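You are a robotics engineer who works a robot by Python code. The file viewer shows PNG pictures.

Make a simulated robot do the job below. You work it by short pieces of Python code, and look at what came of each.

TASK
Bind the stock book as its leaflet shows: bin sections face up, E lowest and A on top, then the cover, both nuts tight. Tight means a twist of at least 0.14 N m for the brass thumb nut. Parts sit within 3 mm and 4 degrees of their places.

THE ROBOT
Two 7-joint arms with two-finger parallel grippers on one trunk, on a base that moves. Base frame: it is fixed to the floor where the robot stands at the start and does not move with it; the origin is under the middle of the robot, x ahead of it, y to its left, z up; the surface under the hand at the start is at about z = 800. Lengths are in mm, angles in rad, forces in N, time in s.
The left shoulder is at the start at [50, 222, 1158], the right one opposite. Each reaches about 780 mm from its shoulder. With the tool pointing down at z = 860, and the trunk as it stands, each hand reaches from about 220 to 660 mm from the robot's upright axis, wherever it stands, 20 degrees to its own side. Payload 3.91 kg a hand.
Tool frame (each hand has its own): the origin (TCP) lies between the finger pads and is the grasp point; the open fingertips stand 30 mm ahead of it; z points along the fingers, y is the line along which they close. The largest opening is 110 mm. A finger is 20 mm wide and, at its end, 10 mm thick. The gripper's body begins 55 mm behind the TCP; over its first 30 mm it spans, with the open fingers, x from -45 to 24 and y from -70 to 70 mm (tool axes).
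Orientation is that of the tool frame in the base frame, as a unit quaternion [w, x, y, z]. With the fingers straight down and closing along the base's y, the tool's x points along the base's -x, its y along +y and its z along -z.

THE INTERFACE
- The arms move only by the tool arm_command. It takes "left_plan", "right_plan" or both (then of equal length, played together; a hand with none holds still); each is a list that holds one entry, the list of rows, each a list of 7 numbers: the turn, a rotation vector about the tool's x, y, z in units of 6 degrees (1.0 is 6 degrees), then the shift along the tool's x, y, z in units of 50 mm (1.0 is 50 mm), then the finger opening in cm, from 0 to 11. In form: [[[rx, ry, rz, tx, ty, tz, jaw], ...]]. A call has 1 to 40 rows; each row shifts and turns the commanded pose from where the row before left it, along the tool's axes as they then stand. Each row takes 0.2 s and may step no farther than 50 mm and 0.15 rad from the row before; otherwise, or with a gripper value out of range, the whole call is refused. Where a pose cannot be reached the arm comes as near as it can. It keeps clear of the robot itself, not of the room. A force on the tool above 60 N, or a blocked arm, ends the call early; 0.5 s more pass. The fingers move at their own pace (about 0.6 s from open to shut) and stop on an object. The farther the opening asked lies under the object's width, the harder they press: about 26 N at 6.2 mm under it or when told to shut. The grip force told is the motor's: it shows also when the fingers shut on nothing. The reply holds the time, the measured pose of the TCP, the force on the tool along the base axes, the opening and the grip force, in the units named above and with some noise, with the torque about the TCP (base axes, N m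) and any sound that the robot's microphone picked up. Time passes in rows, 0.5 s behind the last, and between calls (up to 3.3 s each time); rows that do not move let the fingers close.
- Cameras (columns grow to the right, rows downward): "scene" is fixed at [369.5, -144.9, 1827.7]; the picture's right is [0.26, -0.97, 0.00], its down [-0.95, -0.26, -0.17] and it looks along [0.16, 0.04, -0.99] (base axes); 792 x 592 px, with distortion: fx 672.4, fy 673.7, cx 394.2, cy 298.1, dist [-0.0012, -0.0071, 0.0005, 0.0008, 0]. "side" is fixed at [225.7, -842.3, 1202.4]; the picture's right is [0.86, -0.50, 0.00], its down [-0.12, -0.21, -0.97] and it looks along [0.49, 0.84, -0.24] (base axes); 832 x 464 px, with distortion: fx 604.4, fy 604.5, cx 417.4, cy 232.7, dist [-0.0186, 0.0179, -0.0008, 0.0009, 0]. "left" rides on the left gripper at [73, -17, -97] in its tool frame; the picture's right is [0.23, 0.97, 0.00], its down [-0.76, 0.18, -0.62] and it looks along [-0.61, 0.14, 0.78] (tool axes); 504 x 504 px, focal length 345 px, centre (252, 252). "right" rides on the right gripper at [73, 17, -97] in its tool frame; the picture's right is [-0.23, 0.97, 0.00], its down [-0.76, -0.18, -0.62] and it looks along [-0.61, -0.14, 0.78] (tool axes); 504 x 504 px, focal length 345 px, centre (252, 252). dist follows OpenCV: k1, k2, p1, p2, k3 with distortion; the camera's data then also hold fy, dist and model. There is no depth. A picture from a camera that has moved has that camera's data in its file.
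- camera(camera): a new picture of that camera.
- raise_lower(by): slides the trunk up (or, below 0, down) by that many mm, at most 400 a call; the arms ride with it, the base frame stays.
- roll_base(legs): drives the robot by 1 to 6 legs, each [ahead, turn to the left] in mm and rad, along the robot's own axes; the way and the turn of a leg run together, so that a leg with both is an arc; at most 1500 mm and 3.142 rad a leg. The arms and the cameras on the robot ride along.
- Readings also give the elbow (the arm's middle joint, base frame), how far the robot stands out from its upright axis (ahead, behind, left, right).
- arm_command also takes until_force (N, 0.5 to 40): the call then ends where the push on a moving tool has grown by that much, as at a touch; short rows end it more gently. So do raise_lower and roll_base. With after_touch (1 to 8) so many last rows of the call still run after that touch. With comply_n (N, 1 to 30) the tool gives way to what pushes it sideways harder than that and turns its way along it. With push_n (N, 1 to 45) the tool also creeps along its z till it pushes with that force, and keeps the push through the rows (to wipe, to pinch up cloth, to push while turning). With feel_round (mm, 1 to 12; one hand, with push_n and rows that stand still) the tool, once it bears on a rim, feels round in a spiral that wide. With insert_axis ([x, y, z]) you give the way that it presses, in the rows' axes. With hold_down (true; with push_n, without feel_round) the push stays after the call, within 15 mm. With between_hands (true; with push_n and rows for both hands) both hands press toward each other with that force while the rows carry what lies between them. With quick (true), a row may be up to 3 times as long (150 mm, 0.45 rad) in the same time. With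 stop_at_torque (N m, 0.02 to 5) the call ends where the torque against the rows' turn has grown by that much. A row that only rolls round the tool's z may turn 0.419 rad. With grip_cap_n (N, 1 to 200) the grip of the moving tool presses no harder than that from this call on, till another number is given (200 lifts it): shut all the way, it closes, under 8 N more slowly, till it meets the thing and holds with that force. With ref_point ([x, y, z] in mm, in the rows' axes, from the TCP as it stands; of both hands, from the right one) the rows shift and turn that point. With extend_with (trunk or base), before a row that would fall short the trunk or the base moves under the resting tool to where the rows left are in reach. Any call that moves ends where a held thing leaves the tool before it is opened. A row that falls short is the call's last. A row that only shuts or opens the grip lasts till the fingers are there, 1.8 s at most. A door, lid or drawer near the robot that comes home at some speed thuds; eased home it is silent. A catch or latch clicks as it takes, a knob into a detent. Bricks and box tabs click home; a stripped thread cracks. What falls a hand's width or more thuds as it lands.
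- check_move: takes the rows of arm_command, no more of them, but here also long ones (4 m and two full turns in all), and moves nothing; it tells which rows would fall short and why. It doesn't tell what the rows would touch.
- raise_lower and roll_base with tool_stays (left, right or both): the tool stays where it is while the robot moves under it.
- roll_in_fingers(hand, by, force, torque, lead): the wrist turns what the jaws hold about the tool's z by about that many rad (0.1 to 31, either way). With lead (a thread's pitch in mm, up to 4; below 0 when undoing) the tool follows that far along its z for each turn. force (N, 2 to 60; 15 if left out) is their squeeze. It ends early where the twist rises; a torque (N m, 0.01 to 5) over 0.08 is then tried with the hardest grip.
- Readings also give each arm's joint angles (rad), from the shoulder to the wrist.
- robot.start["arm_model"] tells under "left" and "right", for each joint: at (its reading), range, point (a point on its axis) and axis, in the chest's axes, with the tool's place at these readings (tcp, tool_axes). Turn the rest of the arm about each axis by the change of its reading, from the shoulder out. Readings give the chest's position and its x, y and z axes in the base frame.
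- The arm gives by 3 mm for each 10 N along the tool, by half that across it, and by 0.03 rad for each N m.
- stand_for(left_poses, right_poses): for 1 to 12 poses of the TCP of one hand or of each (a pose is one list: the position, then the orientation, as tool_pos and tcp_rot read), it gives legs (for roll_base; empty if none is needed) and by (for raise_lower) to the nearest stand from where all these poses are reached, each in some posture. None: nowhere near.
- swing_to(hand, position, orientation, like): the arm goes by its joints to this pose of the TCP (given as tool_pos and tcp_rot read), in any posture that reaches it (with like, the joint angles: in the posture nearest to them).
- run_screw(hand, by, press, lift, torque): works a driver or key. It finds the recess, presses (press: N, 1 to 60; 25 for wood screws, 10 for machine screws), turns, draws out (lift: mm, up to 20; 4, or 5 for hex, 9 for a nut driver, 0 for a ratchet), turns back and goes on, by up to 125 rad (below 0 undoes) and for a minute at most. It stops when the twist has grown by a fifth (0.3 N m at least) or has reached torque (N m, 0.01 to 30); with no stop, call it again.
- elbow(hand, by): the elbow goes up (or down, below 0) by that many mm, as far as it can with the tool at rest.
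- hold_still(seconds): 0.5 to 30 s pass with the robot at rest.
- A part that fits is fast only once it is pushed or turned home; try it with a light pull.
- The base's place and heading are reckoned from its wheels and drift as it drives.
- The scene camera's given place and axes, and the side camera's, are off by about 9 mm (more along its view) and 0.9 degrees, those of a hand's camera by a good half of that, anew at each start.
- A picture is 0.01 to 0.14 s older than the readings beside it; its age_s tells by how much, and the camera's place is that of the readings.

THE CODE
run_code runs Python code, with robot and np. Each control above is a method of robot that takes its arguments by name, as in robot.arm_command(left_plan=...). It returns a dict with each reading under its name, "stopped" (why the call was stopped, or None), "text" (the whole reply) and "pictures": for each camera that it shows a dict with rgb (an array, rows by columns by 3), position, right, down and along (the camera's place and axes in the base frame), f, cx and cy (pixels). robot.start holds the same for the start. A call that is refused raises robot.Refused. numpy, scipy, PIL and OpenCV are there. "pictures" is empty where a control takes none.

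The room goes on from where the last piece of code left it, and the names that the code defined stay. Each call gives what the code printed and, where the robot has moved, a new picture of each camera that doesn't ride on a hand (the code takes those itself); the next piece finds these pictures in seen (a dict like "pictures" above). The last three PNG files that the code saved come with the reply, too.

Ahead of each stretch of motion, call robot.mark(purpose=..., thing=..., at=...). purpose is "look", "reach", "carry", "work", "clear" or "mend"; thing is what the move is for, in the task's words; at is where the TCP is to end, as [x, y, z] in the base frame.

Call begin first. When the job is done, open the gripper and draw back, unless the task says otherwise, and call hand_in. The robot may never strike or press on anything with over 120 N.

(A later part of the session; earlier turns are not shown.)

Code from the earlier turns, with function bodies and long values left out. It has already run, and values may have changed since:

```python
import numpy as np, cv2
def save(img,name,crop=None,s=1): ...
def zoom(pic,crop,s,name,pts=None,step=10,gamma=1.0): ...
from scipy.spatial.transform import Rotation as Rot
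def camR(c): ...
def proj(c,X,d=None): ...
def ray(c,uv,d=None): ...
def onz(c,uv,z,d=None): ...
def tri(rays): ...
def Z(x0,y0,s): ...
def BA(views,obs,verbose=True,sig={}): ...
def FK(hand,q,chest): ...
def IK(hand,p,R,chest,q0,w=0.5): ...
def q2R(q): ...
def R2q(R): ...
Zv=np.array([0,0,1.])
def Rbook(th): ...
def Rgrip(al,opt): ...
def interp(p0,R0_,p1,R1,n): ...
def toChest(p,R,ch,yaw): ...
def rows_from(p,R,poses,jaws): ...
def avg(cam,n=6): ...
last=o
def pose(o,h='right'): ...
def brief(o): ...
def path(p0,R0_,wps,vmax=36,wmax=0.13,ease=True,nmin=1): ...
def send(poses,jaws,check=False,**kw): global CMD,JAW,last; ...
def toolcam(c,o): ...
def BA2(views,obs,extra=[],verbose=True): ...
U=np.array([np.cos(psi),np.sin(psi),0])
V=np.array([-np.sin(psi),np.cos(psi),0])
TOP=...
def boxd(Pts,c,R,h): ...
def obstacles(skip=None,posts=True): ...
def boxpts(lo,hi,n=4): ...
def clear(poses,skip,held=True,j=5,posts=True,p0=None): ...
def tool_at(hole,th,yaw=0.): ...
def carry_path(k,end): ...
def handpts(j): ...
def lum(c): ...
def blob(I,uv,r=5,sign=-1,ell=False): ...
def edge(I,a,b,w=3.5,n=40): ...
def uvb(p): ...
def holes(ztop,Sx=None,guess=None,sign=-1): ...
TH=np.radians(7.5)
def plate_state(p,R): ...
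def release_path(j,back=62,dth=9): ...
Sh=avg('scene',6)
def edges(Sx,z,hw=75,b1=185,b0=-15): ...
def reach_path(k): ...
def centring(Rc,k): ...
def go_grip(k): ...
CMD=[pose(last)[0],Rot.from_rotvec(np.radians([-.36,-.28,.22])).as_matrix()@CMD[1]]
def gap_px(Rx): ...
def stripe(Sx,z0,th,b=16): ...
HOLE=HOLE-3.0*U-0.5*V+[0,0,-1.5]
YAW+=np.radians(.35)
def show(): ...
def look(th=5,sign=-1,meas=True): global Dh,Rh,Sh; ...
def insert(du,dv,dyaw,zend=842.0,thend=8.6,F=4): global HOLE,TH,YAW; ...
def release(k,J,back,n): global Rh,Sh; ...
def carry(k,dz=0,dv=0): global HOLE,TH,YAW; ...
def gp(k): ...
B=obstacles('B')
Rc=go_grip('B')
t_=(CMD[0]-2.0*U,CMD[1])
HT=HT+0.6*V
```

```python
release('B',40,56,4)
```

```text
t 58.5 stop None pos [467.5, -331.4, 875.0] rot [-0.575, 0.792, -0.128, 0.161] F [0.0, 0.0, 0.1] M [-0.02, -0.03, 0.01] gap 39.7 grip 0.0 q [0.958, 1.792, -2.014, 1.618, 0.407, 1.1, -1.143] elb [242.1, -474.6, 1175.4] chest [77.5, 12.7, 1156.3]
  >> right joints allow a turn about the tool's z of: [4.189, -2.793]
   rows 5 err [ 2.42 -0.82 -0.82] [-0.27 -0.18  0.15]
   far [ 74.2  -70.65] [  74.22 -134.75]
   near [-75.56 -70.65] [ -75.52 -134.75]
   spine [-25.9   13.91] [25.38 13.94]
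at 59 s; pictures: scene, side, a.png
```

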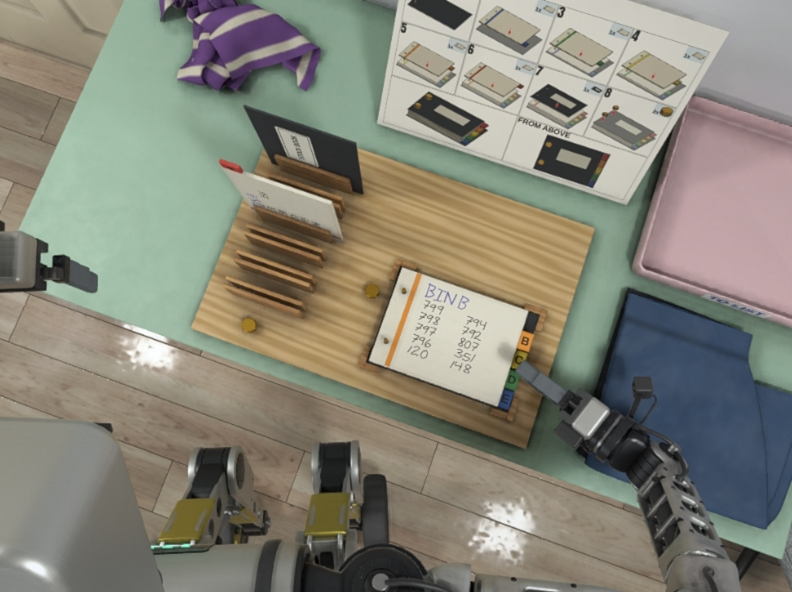

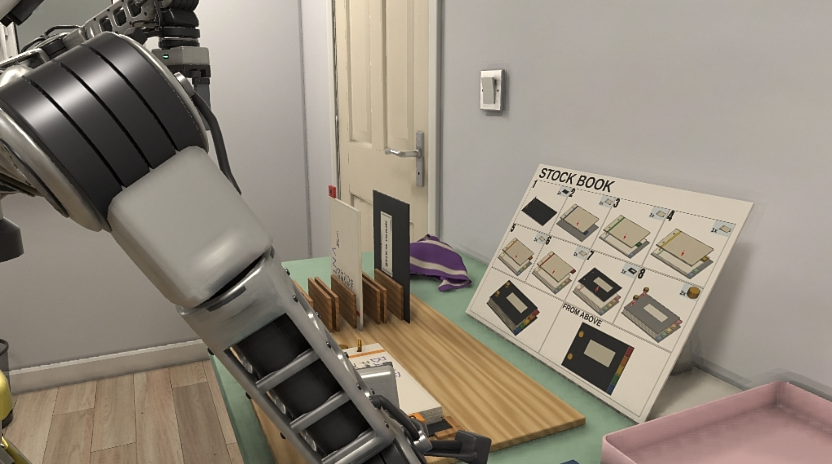

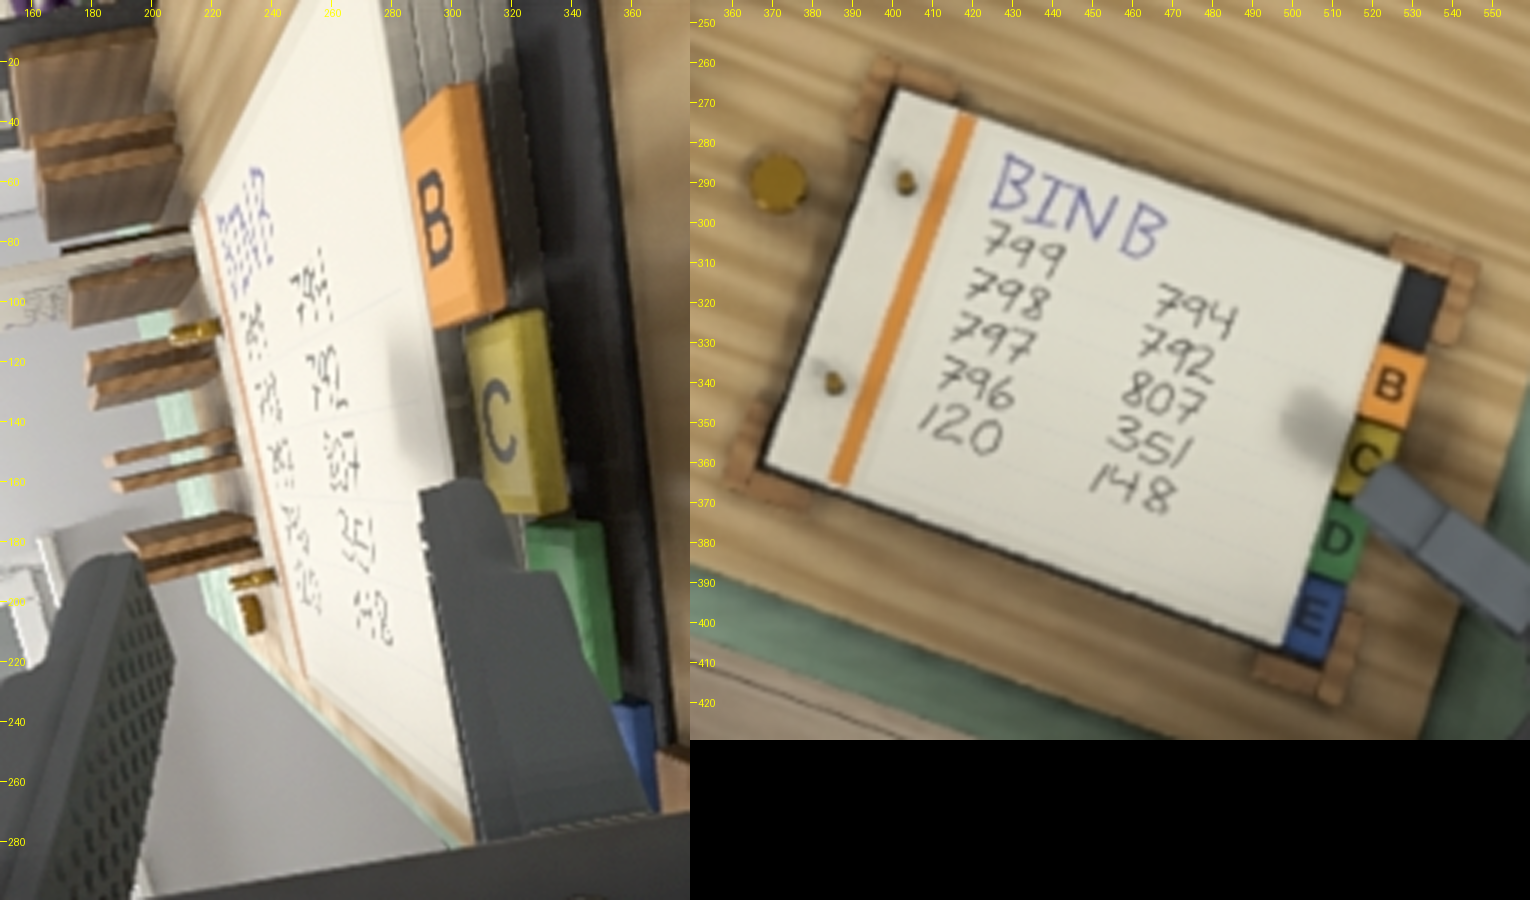

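```python
def gp(k): return TOP[k]-24*V-5*Zv+0.4*U
B=obstacles('A');print(min(min(boxd(p_+handpts(30)@R_.T,*b).min() for b in B.values()) for p_,R_ in reach_path('A')))
Rc=go_grip('A');centring(Rc,'A')
```

```text
25.737447905509637
t 62.6 stop None pos [608.1, 51.9, 1002.8] rot [-0.115, 0.722, 0.67, 0.127] F [0.1, 0.2, 0.3] M [0.01, 0.0, 0.01] gap 29.6 grip 0.0 q [1.272, 0.604, -1.052, 1.559, -1.726, 1.576, -0.318] elb [476.2, -252.3, 1093.1] chest [78.0, 12.1, 1159.5]
  >> right joints allow a turn about the tool's z of: [3.316, -2.618]
   rows 18 err [ 2.72 -0.57 -2.61] [-0.28 -0.22 -0.22]
  edge in tool frame [[63.8, -2.2, 13.2], [53.9, -2.3, 9.6], [43.2, -2.1, 5.8]]
at 63 s; pictures: scene, side, a.png
```

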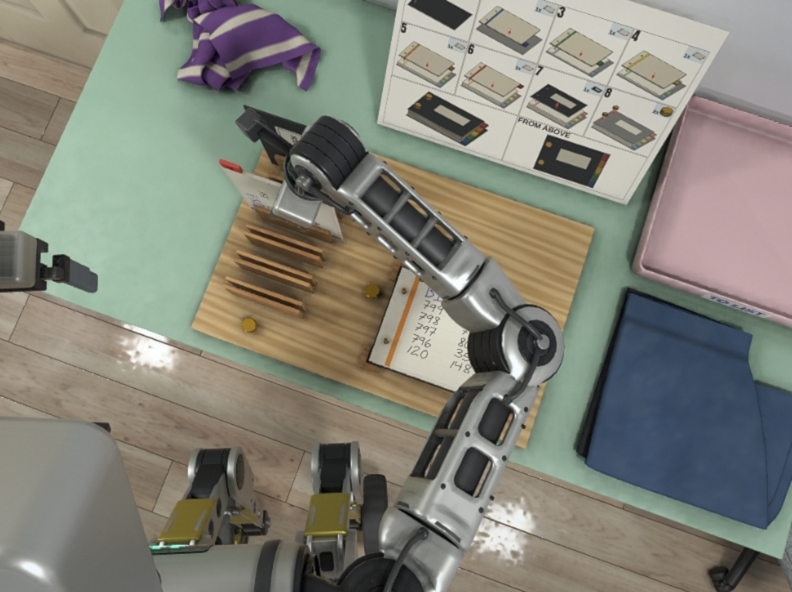

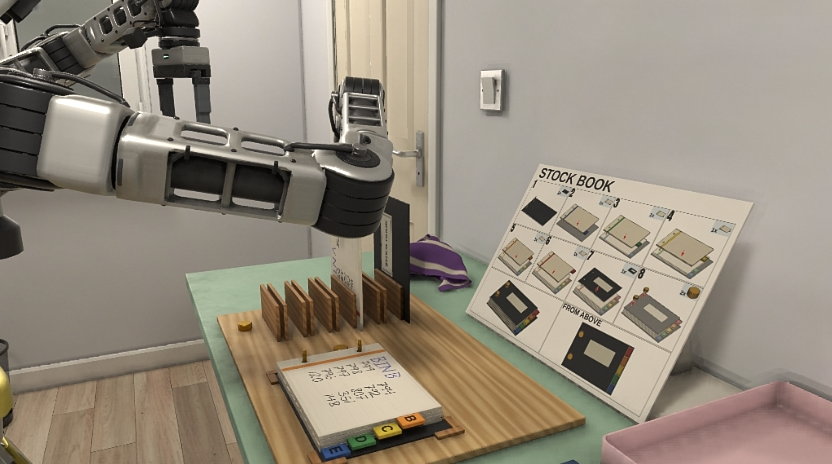

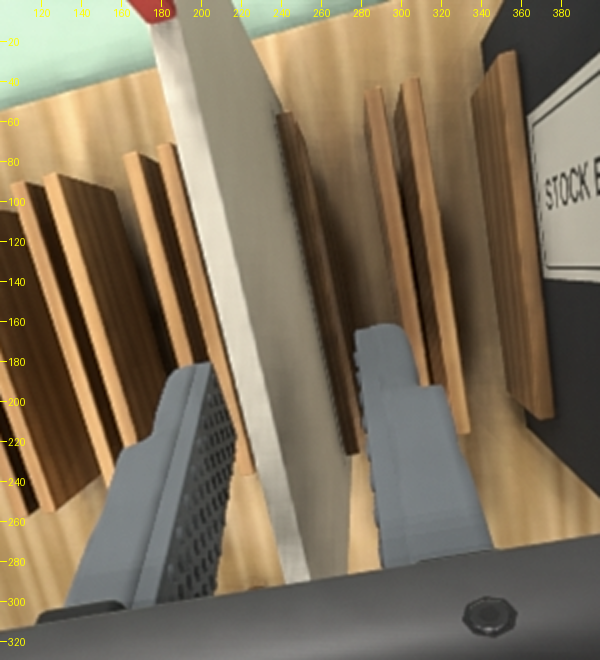

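```python
t_=(CMD[0]-2.1*U,CMD[1]);send([t_,t_],[30,0])
assert 3.5<last['right_finger_gap']<5.5 and abs(last['right_force'][0])<4
HT=HT+0.5*V-0.3*U
carry('A');m,yw=look();stripe(Sh,858.8,TH)
```

```text
t 63.3 stop None pos [606.2, 52.3, 1003.2] rot [-0.115, 0.723, 0.669, 0.126] F [-0.2, -0.3, -0.6] M [0.04, 0.1, 0.01] gap 4.6 grip 25.8 q [1.271, 0.604, -1.052, 1.567, -1.726, 1.576, -0.312] elb [476.3, -255.8, 1094.8] chest [78.0, 12.2, 1159.5]
  >> right joints allow a turn about the tool's z of: [3.316, -2.618]
   rows 2 err [ 2.92 -0.32 -2.21] [-0.36 -0.11 -0.37]
grip offset 1.0872719427960722 -2.307145254449074
least clearance 27.61366131494932
t 68.2 stop None pos [470.9, -283.4, 883.1] rot [-0.64, 0.739, -0.141, 0.153] F [-0.2, -0.4, -1.4] M [-0.08, 0.04, -0.03] gap 4.6 grip 26.2 q [0.894, 1.709, -1.988, 1.688, 0.564, 1.141, -1.225] elb [260.6, -474.8, 1165.6] chest [77.5, 12.4, 1156.1]
  >> right joints allow a turn about the tool's z of: [4.189, -1.745]
   rows 23 err [ 0.01 -4.18  0.31] [-0.58  0.19 -0.28]
meas (array([ 507.46, -107.35,  857.71]), np.float64(8.089876651655421), np.float64(0.019200197630256394), np.float64(-0.1482883843677356))
ztop 858.9071499779187
  hole [ 387.5   339.25    2.15    1.09  203.13 -167.16] [-39.81  -3.81]
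  hole [ 405.7   288.18    2.15    0.94  210.4  -160.48] [39.74 -3.8 ]
  off [ 0.76 -3.86] yaw deg -0.07251769107098924 spacing 79.54323411397404
  stripe v -16.57 yaw deg 0.05
at 68 s; pictures: scene, side, a.png
```

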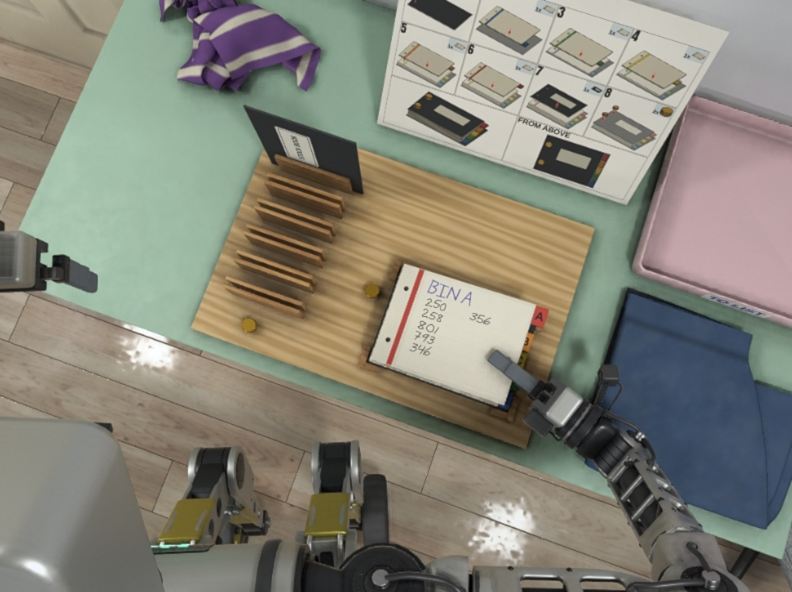

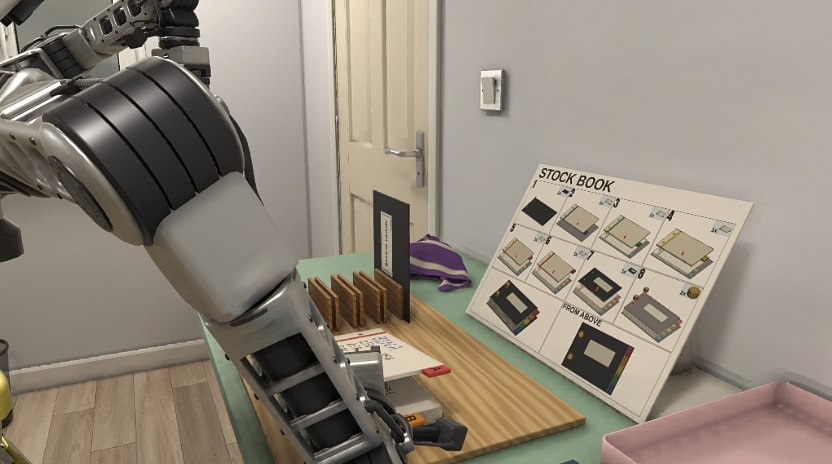

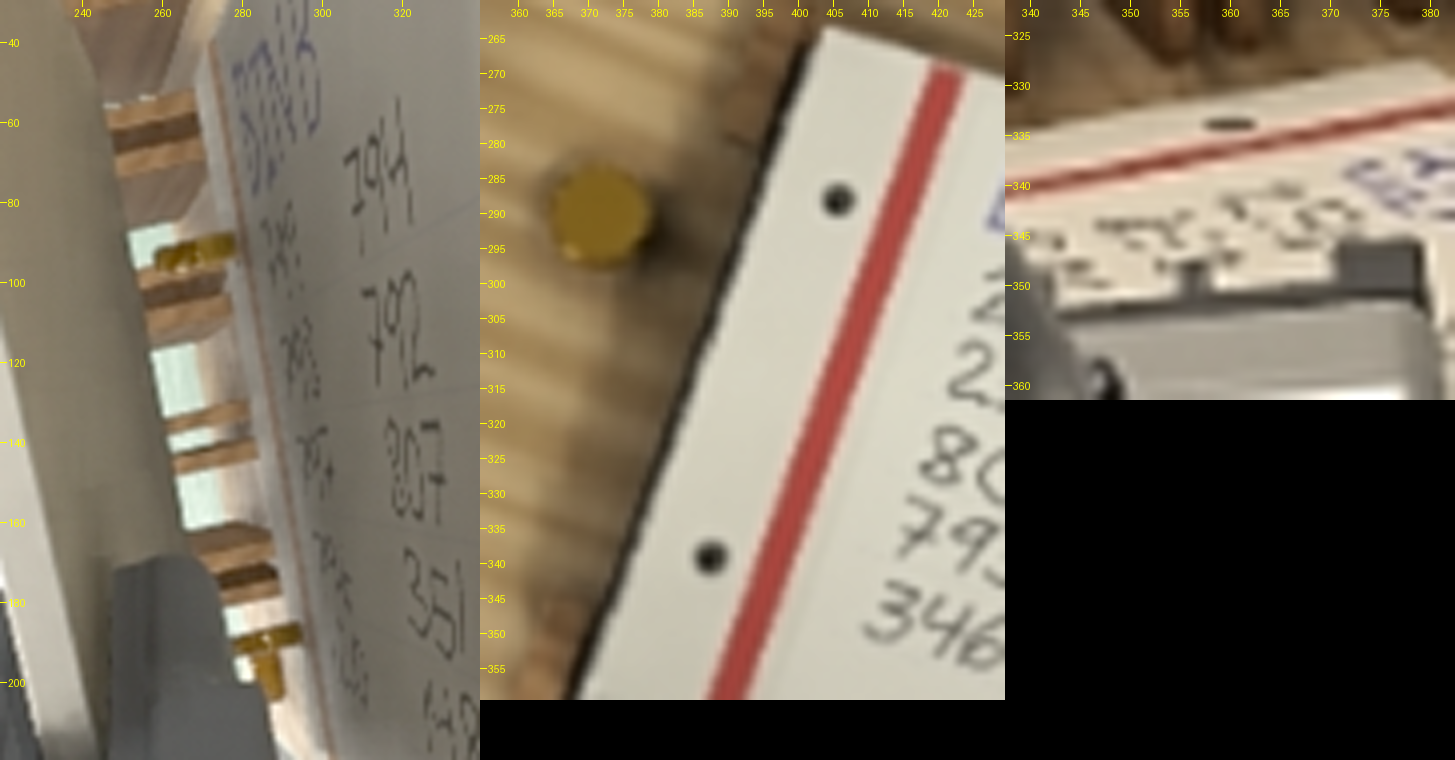

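```python
HOLE=HOLE-0.5*U+3.4*V+[0,0,-2]
send(path(*CMD,[tool_at(HOLE,TH,YAW)],nmin=2),0);print('meas',plate_state(*pose(last)))
m,yw=look();stripe(Sh,857.,TH)
```

```text
t 68.9 stop None pos [472.7, -279.2, 880.9] rot [-0.64, 0.74, -0.141, 0.154] F [0.2, 0.1, -0.9] M [-0.08, 0.07, 0.03] gap 4.6 grip 25.8 q [0.892, 1.7, -1.988, 1.695, 0.571, 1.129, -1.236] elb [265.1, -476.6, 1159.1] chest [77.5, 12.4, 1156.1]
  >> right joints allow a turn about the tool's z of: [4.189, -1.745]
   rows 2 err [ 2.07 -3.41  0.11] [-0.67  0.12 -0.34]
meas (array([ 509.46, -103.22,  855.28]), np.float64(8.174358938744279), np.float64(-0.038151030658721045), np.float64(-0.07488977984046565))
ztop 856.4751549590368
  hole [ 384.91  337.95    2.16    1.01  205.46 -166.93] [-39.04   0.47]
  hole [ 403.09  286.99    2.16    0.98  209.99 -159.57] [40.56  0.53]
  off [1.56 0.45] yaw deg -0.0418663597875021 spacing 79.60282932061523
  stripe v -12.09 yaw deg -0.06
at 69 s; pictures: scene, side, a.png
```

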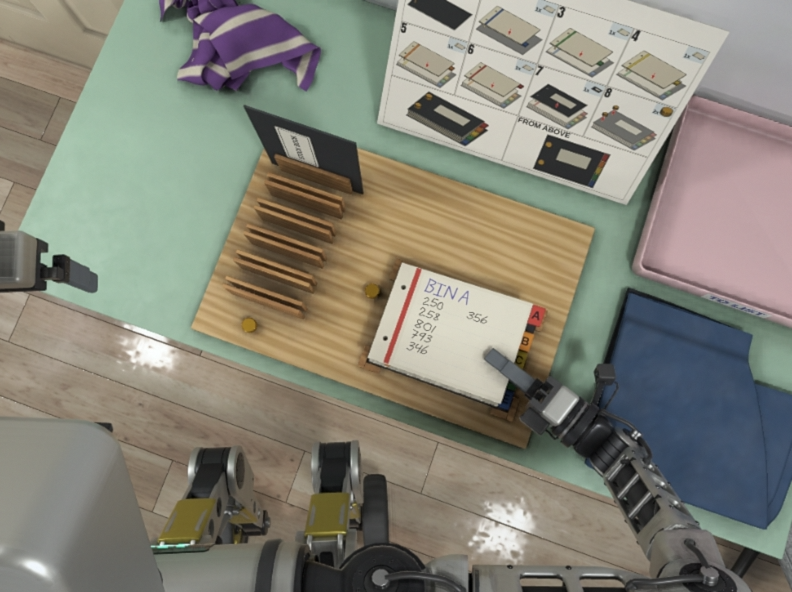

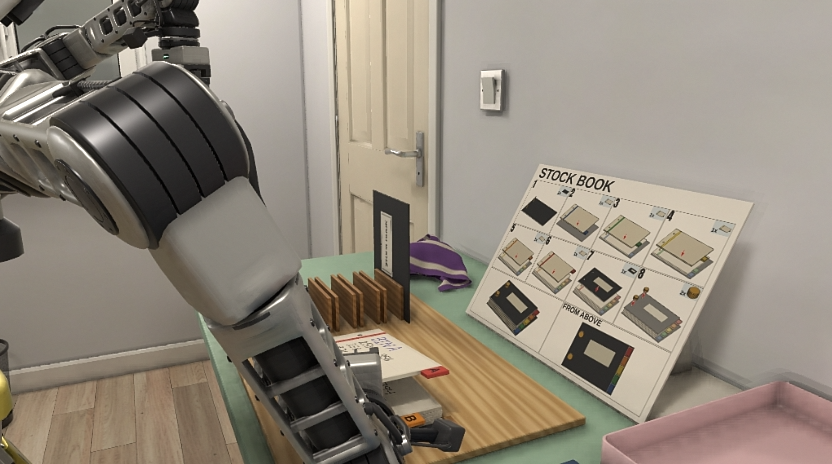

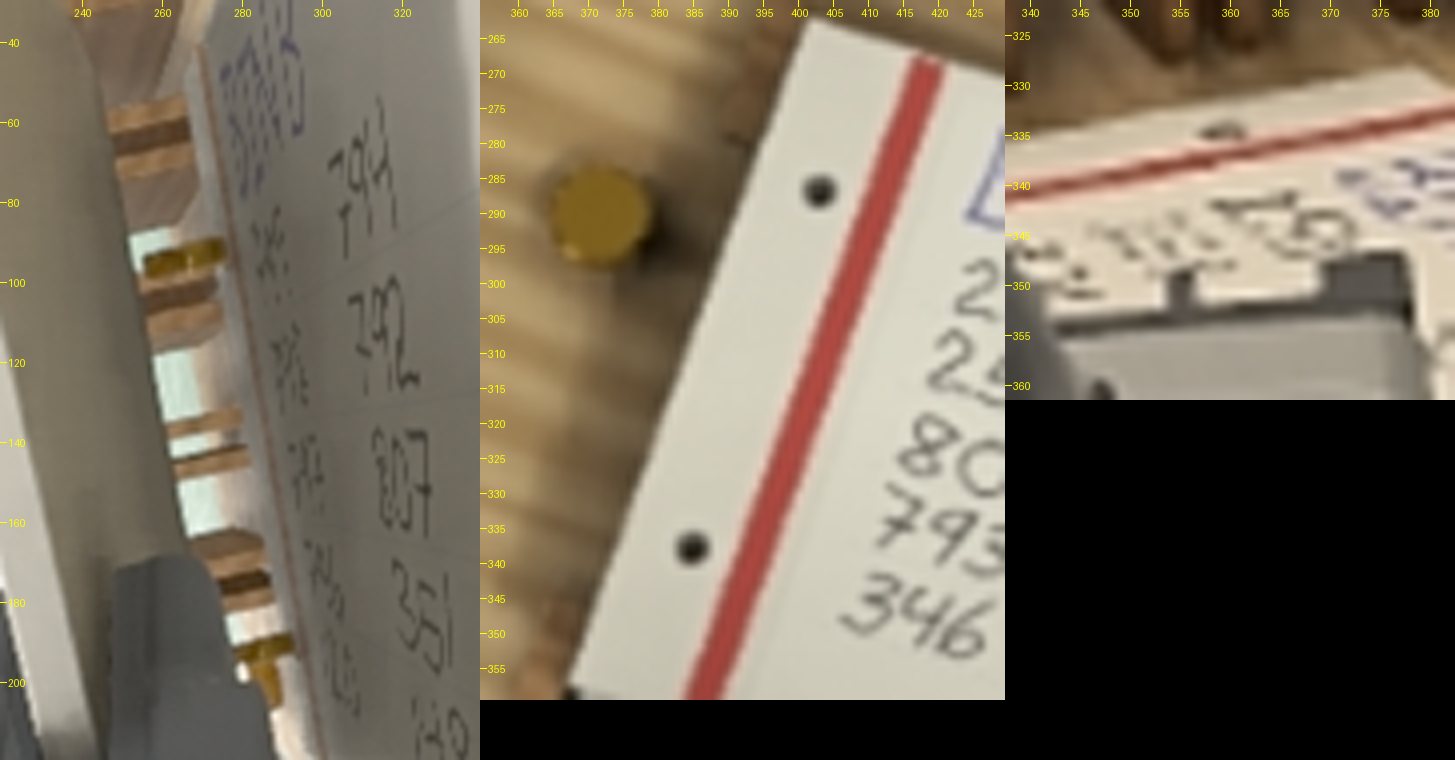

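```python
insert(-1.2,-0.3,0.0,zend=842.3,thend=8.2);look(meas=False)
```

```text
t 70.3 stop stopped in row 4 (right hand): the force on the tool changed by as much as was asked; the commanded pose now lies on the row's line, as far along as the tool got pos [469.2, -278.4, 876.3] rot [-0.644, 0.736, -0.141, 0.156] F [0.3, -1.3, 0.3] M [0.07, 0.03, -0.05] gap 4.6 grip 25.8 q [0.883, 1.684, -2.002, 1.686, 0.595, 1.145, -1.265] elb [268.4, -472.7, 1160.3] chest [77.5, 12.2, 1156.1]
  >> right joints allow a turn about the tool's z of: [4.189, -1.745]
  >> stopped in row 4 (right hand): the force on the tool changed by as much as was asked; the commanded pose now lies on the row's line, as far along as the tool got
   rows 4 err [-0.24 -2.7   6.3 ] [ 0.63 -0.23 -0.48]
meas (array([ 506.52, -102.26,  852.72]), np.float64(7.553789355351959), np.float64(-0.1793658129750371), np.float64(0.18486668582856336))
at 70 s; pictures: scene, side, a.png
```

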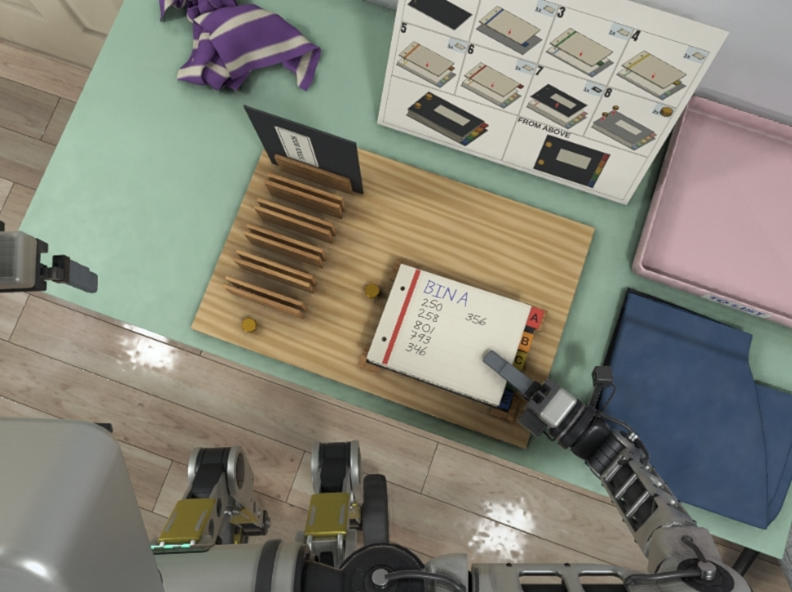

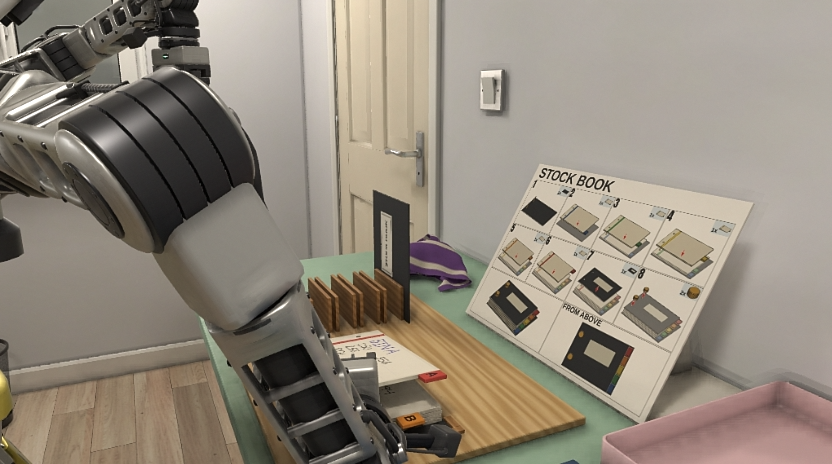

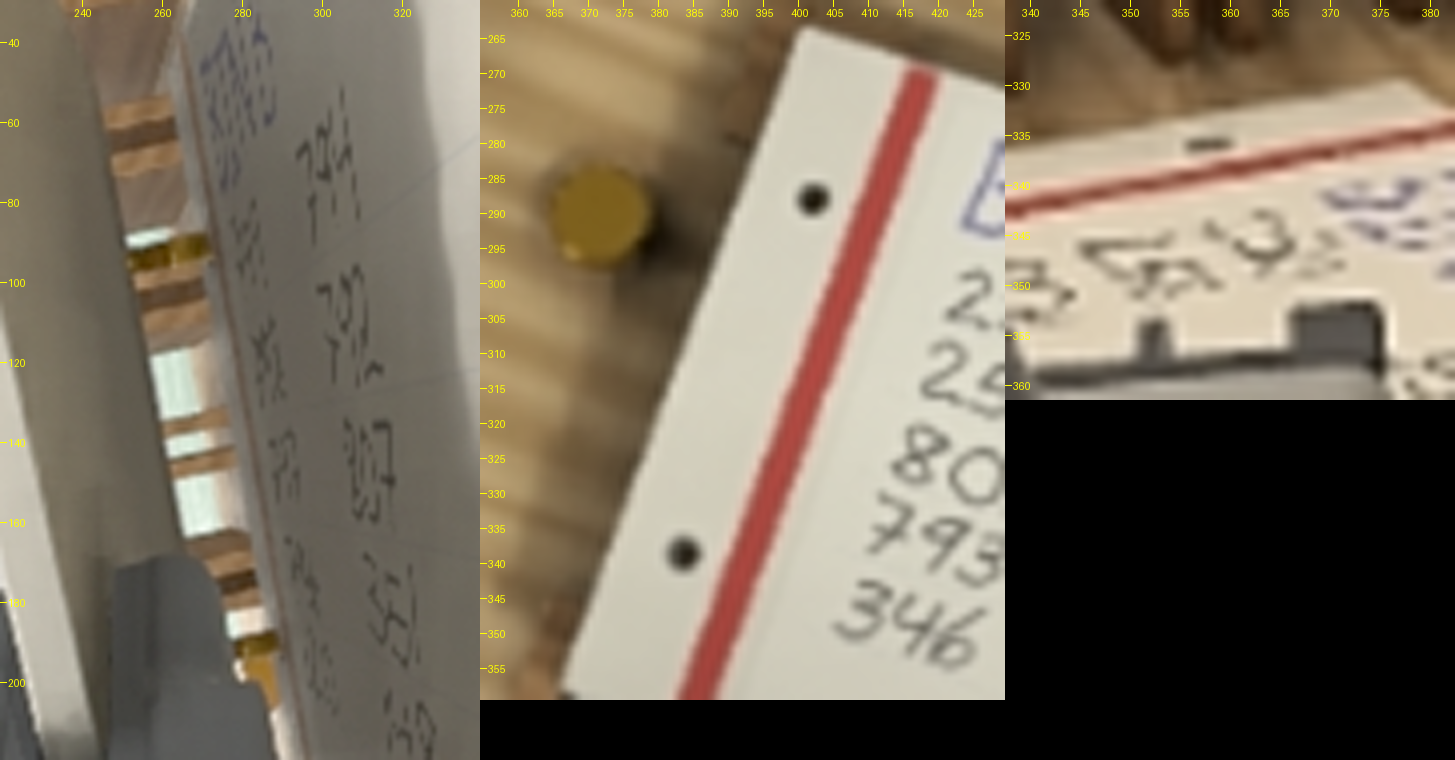

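```python
m,yw,_=holes(853.8,Sh);stripe(Sh,853.8,TH)
```

```text
hole [ 383.72  338.7     2.18    1.07  205.21 -163.69] [-40.39   1.89]
  hole [ 402.19  288.05    2.08    0.96  210.82 -176.2 ] [39.1  1.4]
  off [0.15 1.6 ] yaw deg -0.440055175598756 spacing 79.48488795303481
  stripe v -11.16 yaw deg -0.27
at 70 s; pictures: none, as the robot has not moved
```

```python
h,t,y,r_=plate_state(*CMD);HOLE=h;YAW=np.radians(y);TH=np.radians(t)
insert(0.2,-1.6,0.3,zend=842.5,thend=8.6);look(meas=False)
```

```text
t 71.7 stop None pos [472.9, -278.0, 868.5] rot [-0.634, 0.746, -0.136, 0.155] F [0.5, -2.1, -0.7] M [-0.01, 0.0, -0.09] gap 4.6 grip 25.8 q [0.876, 1.667, -2.0, 1.665, 0.585, 1.131, -1.267] elb [271.3, -472.0, 1155.1] chest [77.4, 12.3, 1156.1]
  >> right joints allow a turn about the tool's z of: [4.189, -1.745]
   rows 4 err [ 2.58  1.75 -0.92] [-0.62 -0.2   0.18]
meas (array([ 508.73, -102.31,  839.8 ]), np.float64(9.206857929592013), np.float64(0.3048109081343842), np.float64(0.2457617820824129))
at 72 s; pictures: scene, side, a.png
```

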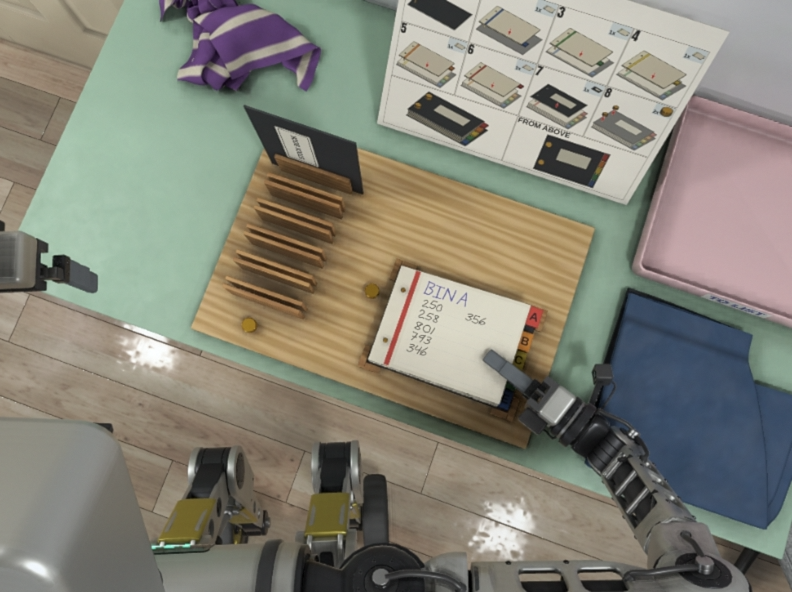

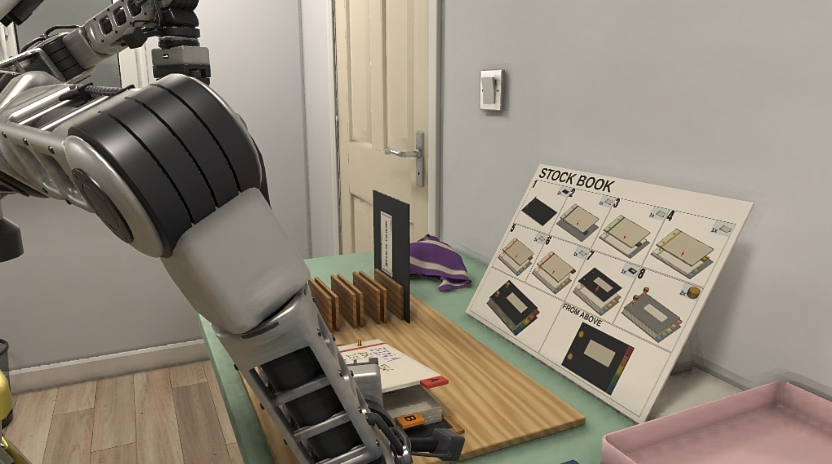

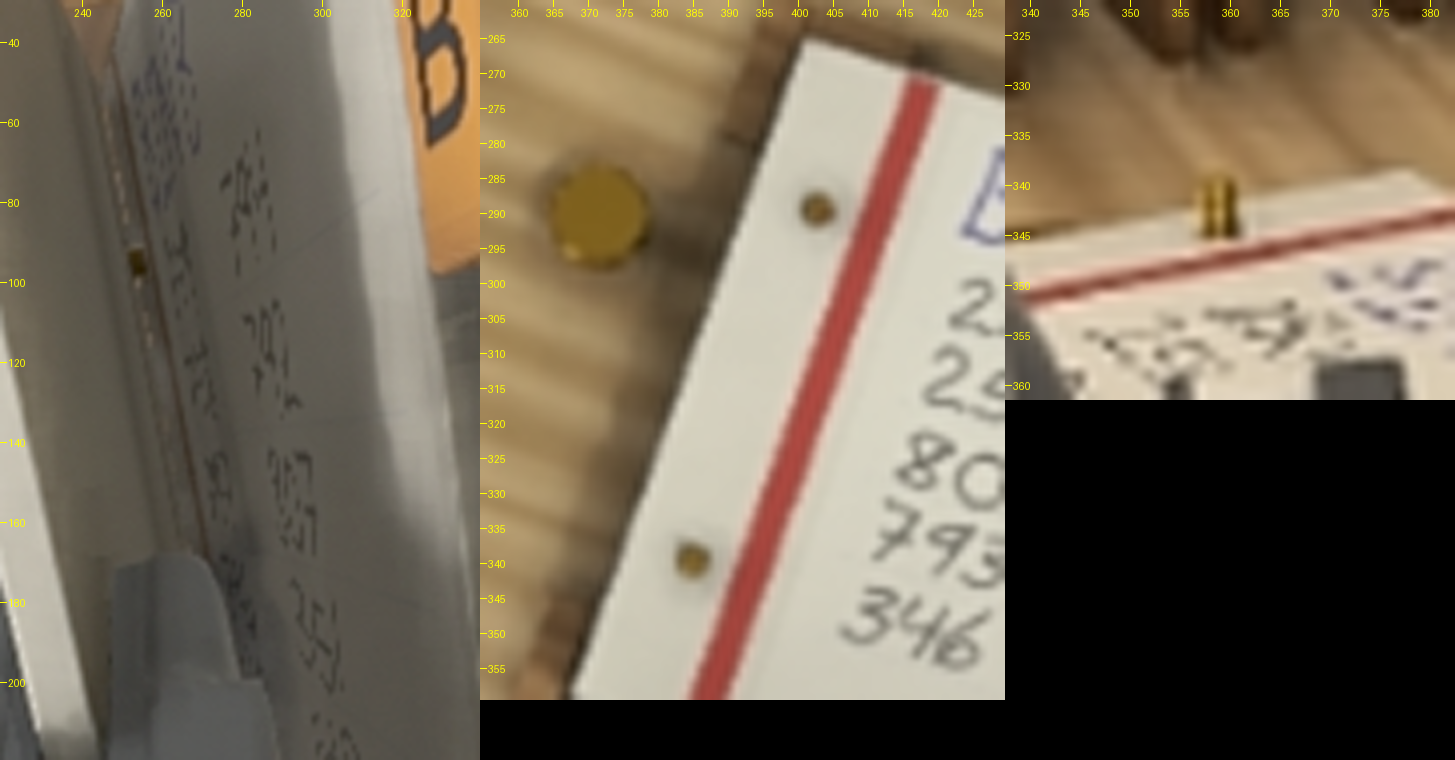

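```python
release('A',26,58,5)
```

```text
t 73.4 stop None pos [468.7, -333.2, 877.1] rot [-0.572, 0.794, -0.129, 0.158] F [-0.1, -0.6, -1.1] M [0.0, 0.0, 0.0] gap 25.5 grip 0.1 q [0.852, 1.787, -1.922, 1.614, 0.422, 1.107, -1.148] elb [247.9, -472.7, 1180.9] chest [77.4, 12.4, 1156.1]
  >> right joints allow a turn about the tool's z of: [4.189, -2.793]
   rows 5 err [ 2.21 -0.11  3.19] [-0.61  0.24  0.22]
   far [ 74.63 -70.65] [  74.58 -134.75]
   near [-75.79 -70.65] [ -75.76 -134.74]
   spine [-25.9   14.26] [25.38 14.29]
at 73 s; pictures: scene, side, a.png
```

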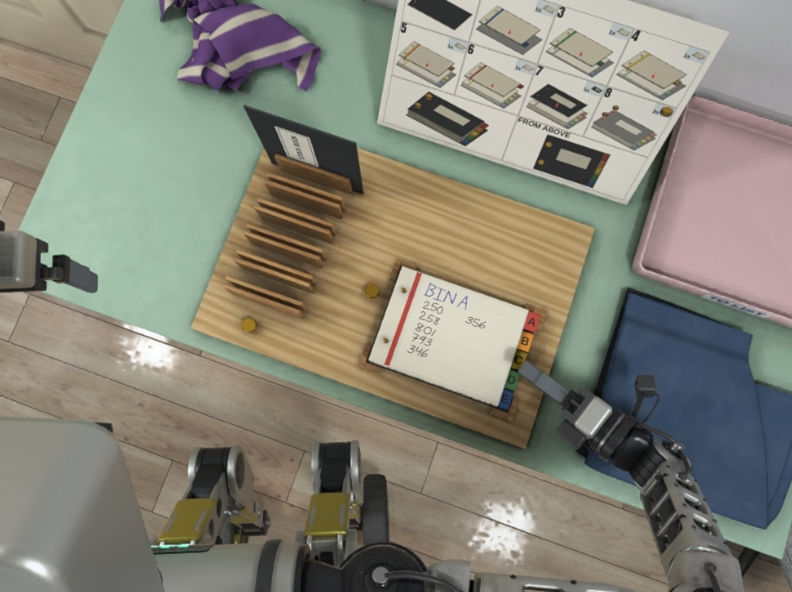

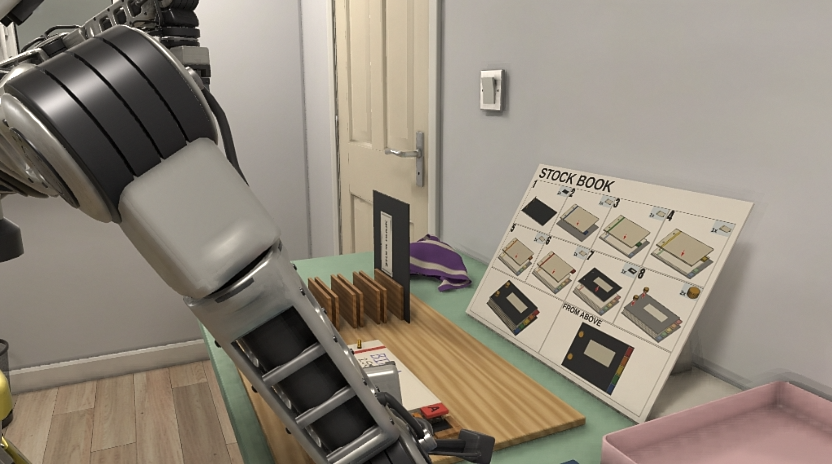

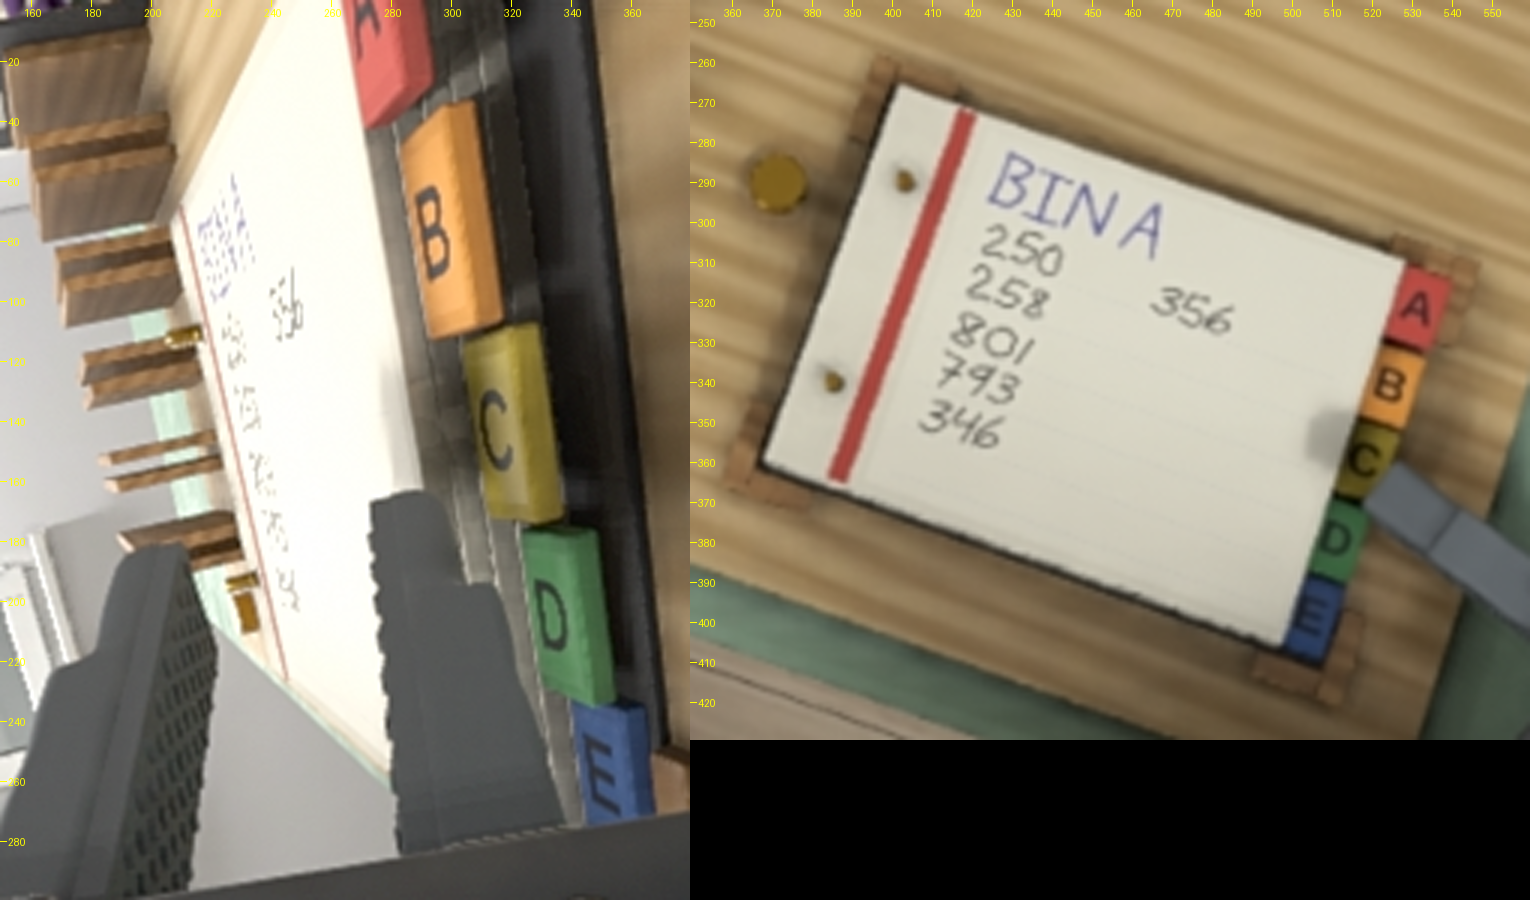

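```python
CMD=[CMD[0]+[2.2,.5,1.5],Rot.from_rotvec(np.radians([-.5,0,.18])).as_matrix()@CMD[1]]
def gp(k): return TOP[k]-24*V-5*Zv+0.8*U
B=obstacles('K');print(min(min(boxd(p_+handpts(30)@R_.T,*b).min() for b in B.values()) for p_,R_ in reach_path('K')))
Rc=go_grip('K');zoom(Rc,(100,0,400,330),3,'a.png',step=20,gamma=.6)
```

```text
25.83869945786804
t 77.5 stop None pos [687.5, 46.9, 1006.0] rot [-0.118, 0.719, 0.673, 0.127] F [0.9, -0.1, 0.0] M [0.03, -0.01, -0.05] gap 29.7 grip 0.0 q [1.37, 0.473, -1.068, 1.115, -1.717, 1.567, -0.618] elb [484.1, -216.1, 1111.7] chest [77.5, 11.5, 1157.5]
  >> right joints allow a turn about the tool's z of: [3.665, -2.269]
   rows 18 err [-2.04  0.15 -2.59] [-0.04 -0.07  0.3 ]
at 77 s; pictures: scene, side, a.png
```

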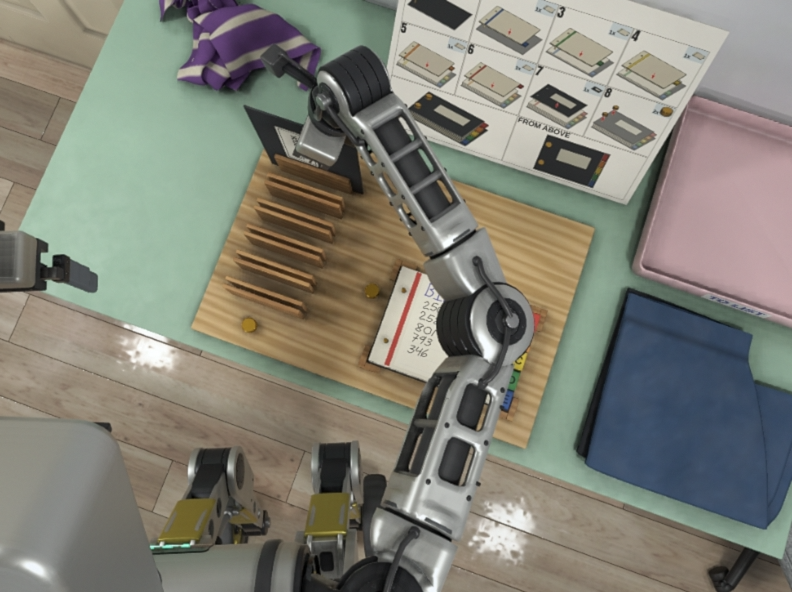

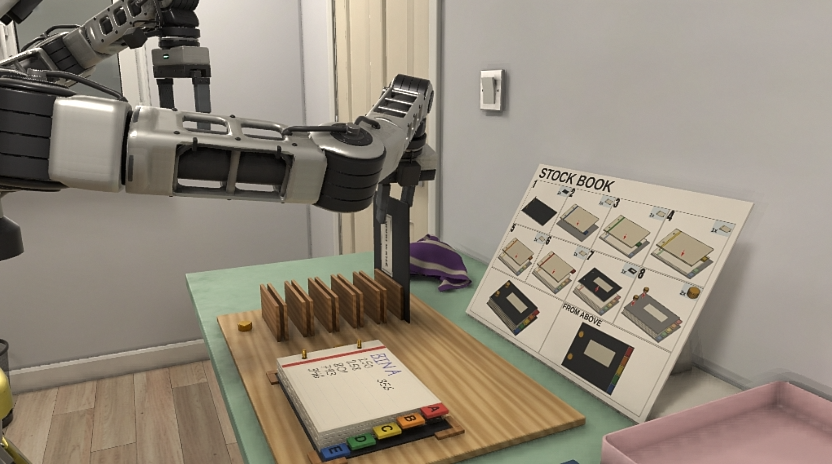

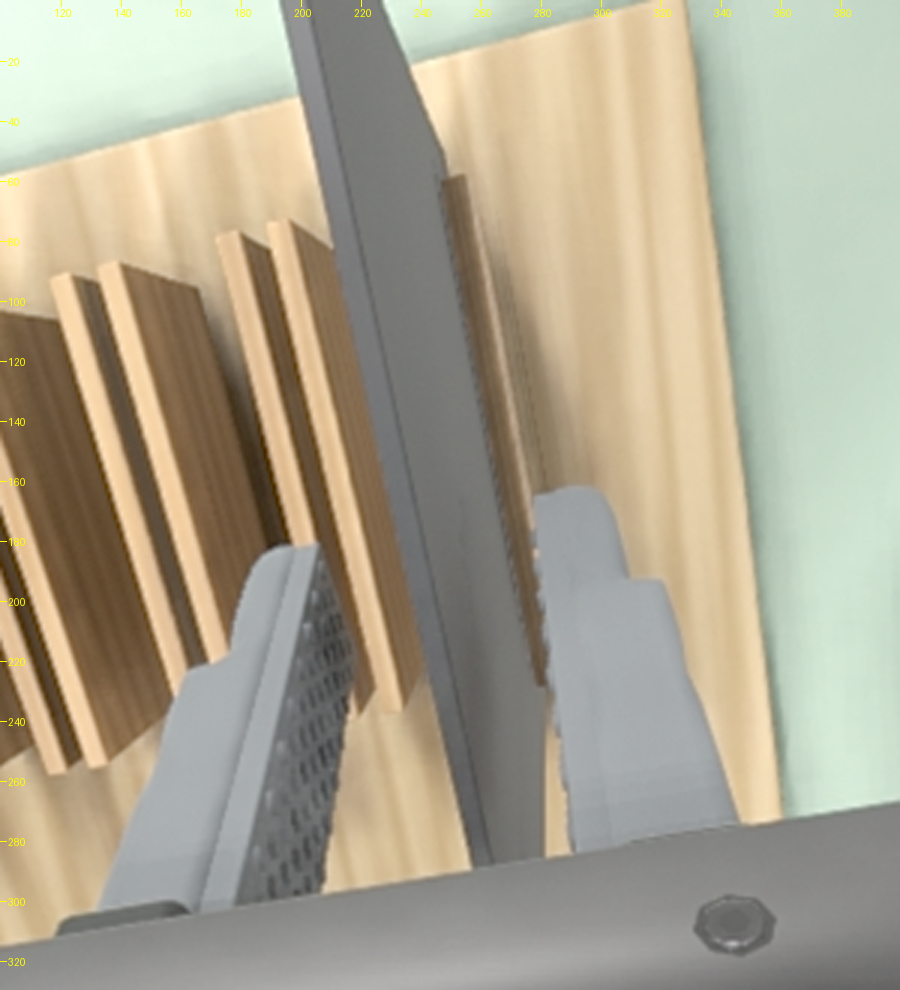

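```python
t_=(CMD[0]+2.0*U,CMD[1]);send([t_,t_],[30,0])
assert 1.5<last['right_finger_gap']<4 and abs(last['right_force'][0])<4
HT=np.array([507.6,-104.6,858.3])
carry('K');look(3,meas=False)
zoom(Sh,(350,245,440,375),9,'b.png',step=5,gamma=.6)
```

```text
t 78.2 stop None pos [689.6, 49.1, 1006.2] rot [-0.117, 0.721, 0.672, 0.126] F [-0.1, 0.3, -0.6] M [0.0, -0.02, 0.02] gap 2.5 grip 26.3 q [1.375, 0.464, -1.07, 1.094, -1.717, 1.567, -0.628] elb [489.3, -212.5, 1114.2] chest [77.6, 11.5, 1157.5]
  >> right joints allow a turn about the tool's z of: [3.665, -2.269]
   rows 2 err [-1.93  2.49 -2.39] [-0.21 -0.02  0.06]
grip offset 3.5496419597721127 -2.4923105070853127
least clearance 27.61508396400779
t 83.2 stop None pos [475.2, -279.8, 880.6] rot [-0.642, 0.738, -0.139, 0.152] F [1.1, 0.5, -1.0] M [-0.1, 0.01, -0.01] gap 2.5 grip 26.4 q [0.801, 1.693, -1.901, 1.689, 0.581, 1.14, -1.234] elb [266.8, -471.2, 1162.3] chest [77.6, 10.4, 1154.9]
  >> right joints allow a turn about the tool's z of: [4.189, -1.745]
   rows 23 err [-0.34 -0.95 -1.19] [-0.35  0.08 -0.02]
meas (array([ 511.  , -103.48,  855.97]), np.float64(7.858727740050823), np.float64(0.28144762138913665), np.float64(-0.052043161660658956))
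at 83 s; pictures: scene, side, a.png, b.png
```

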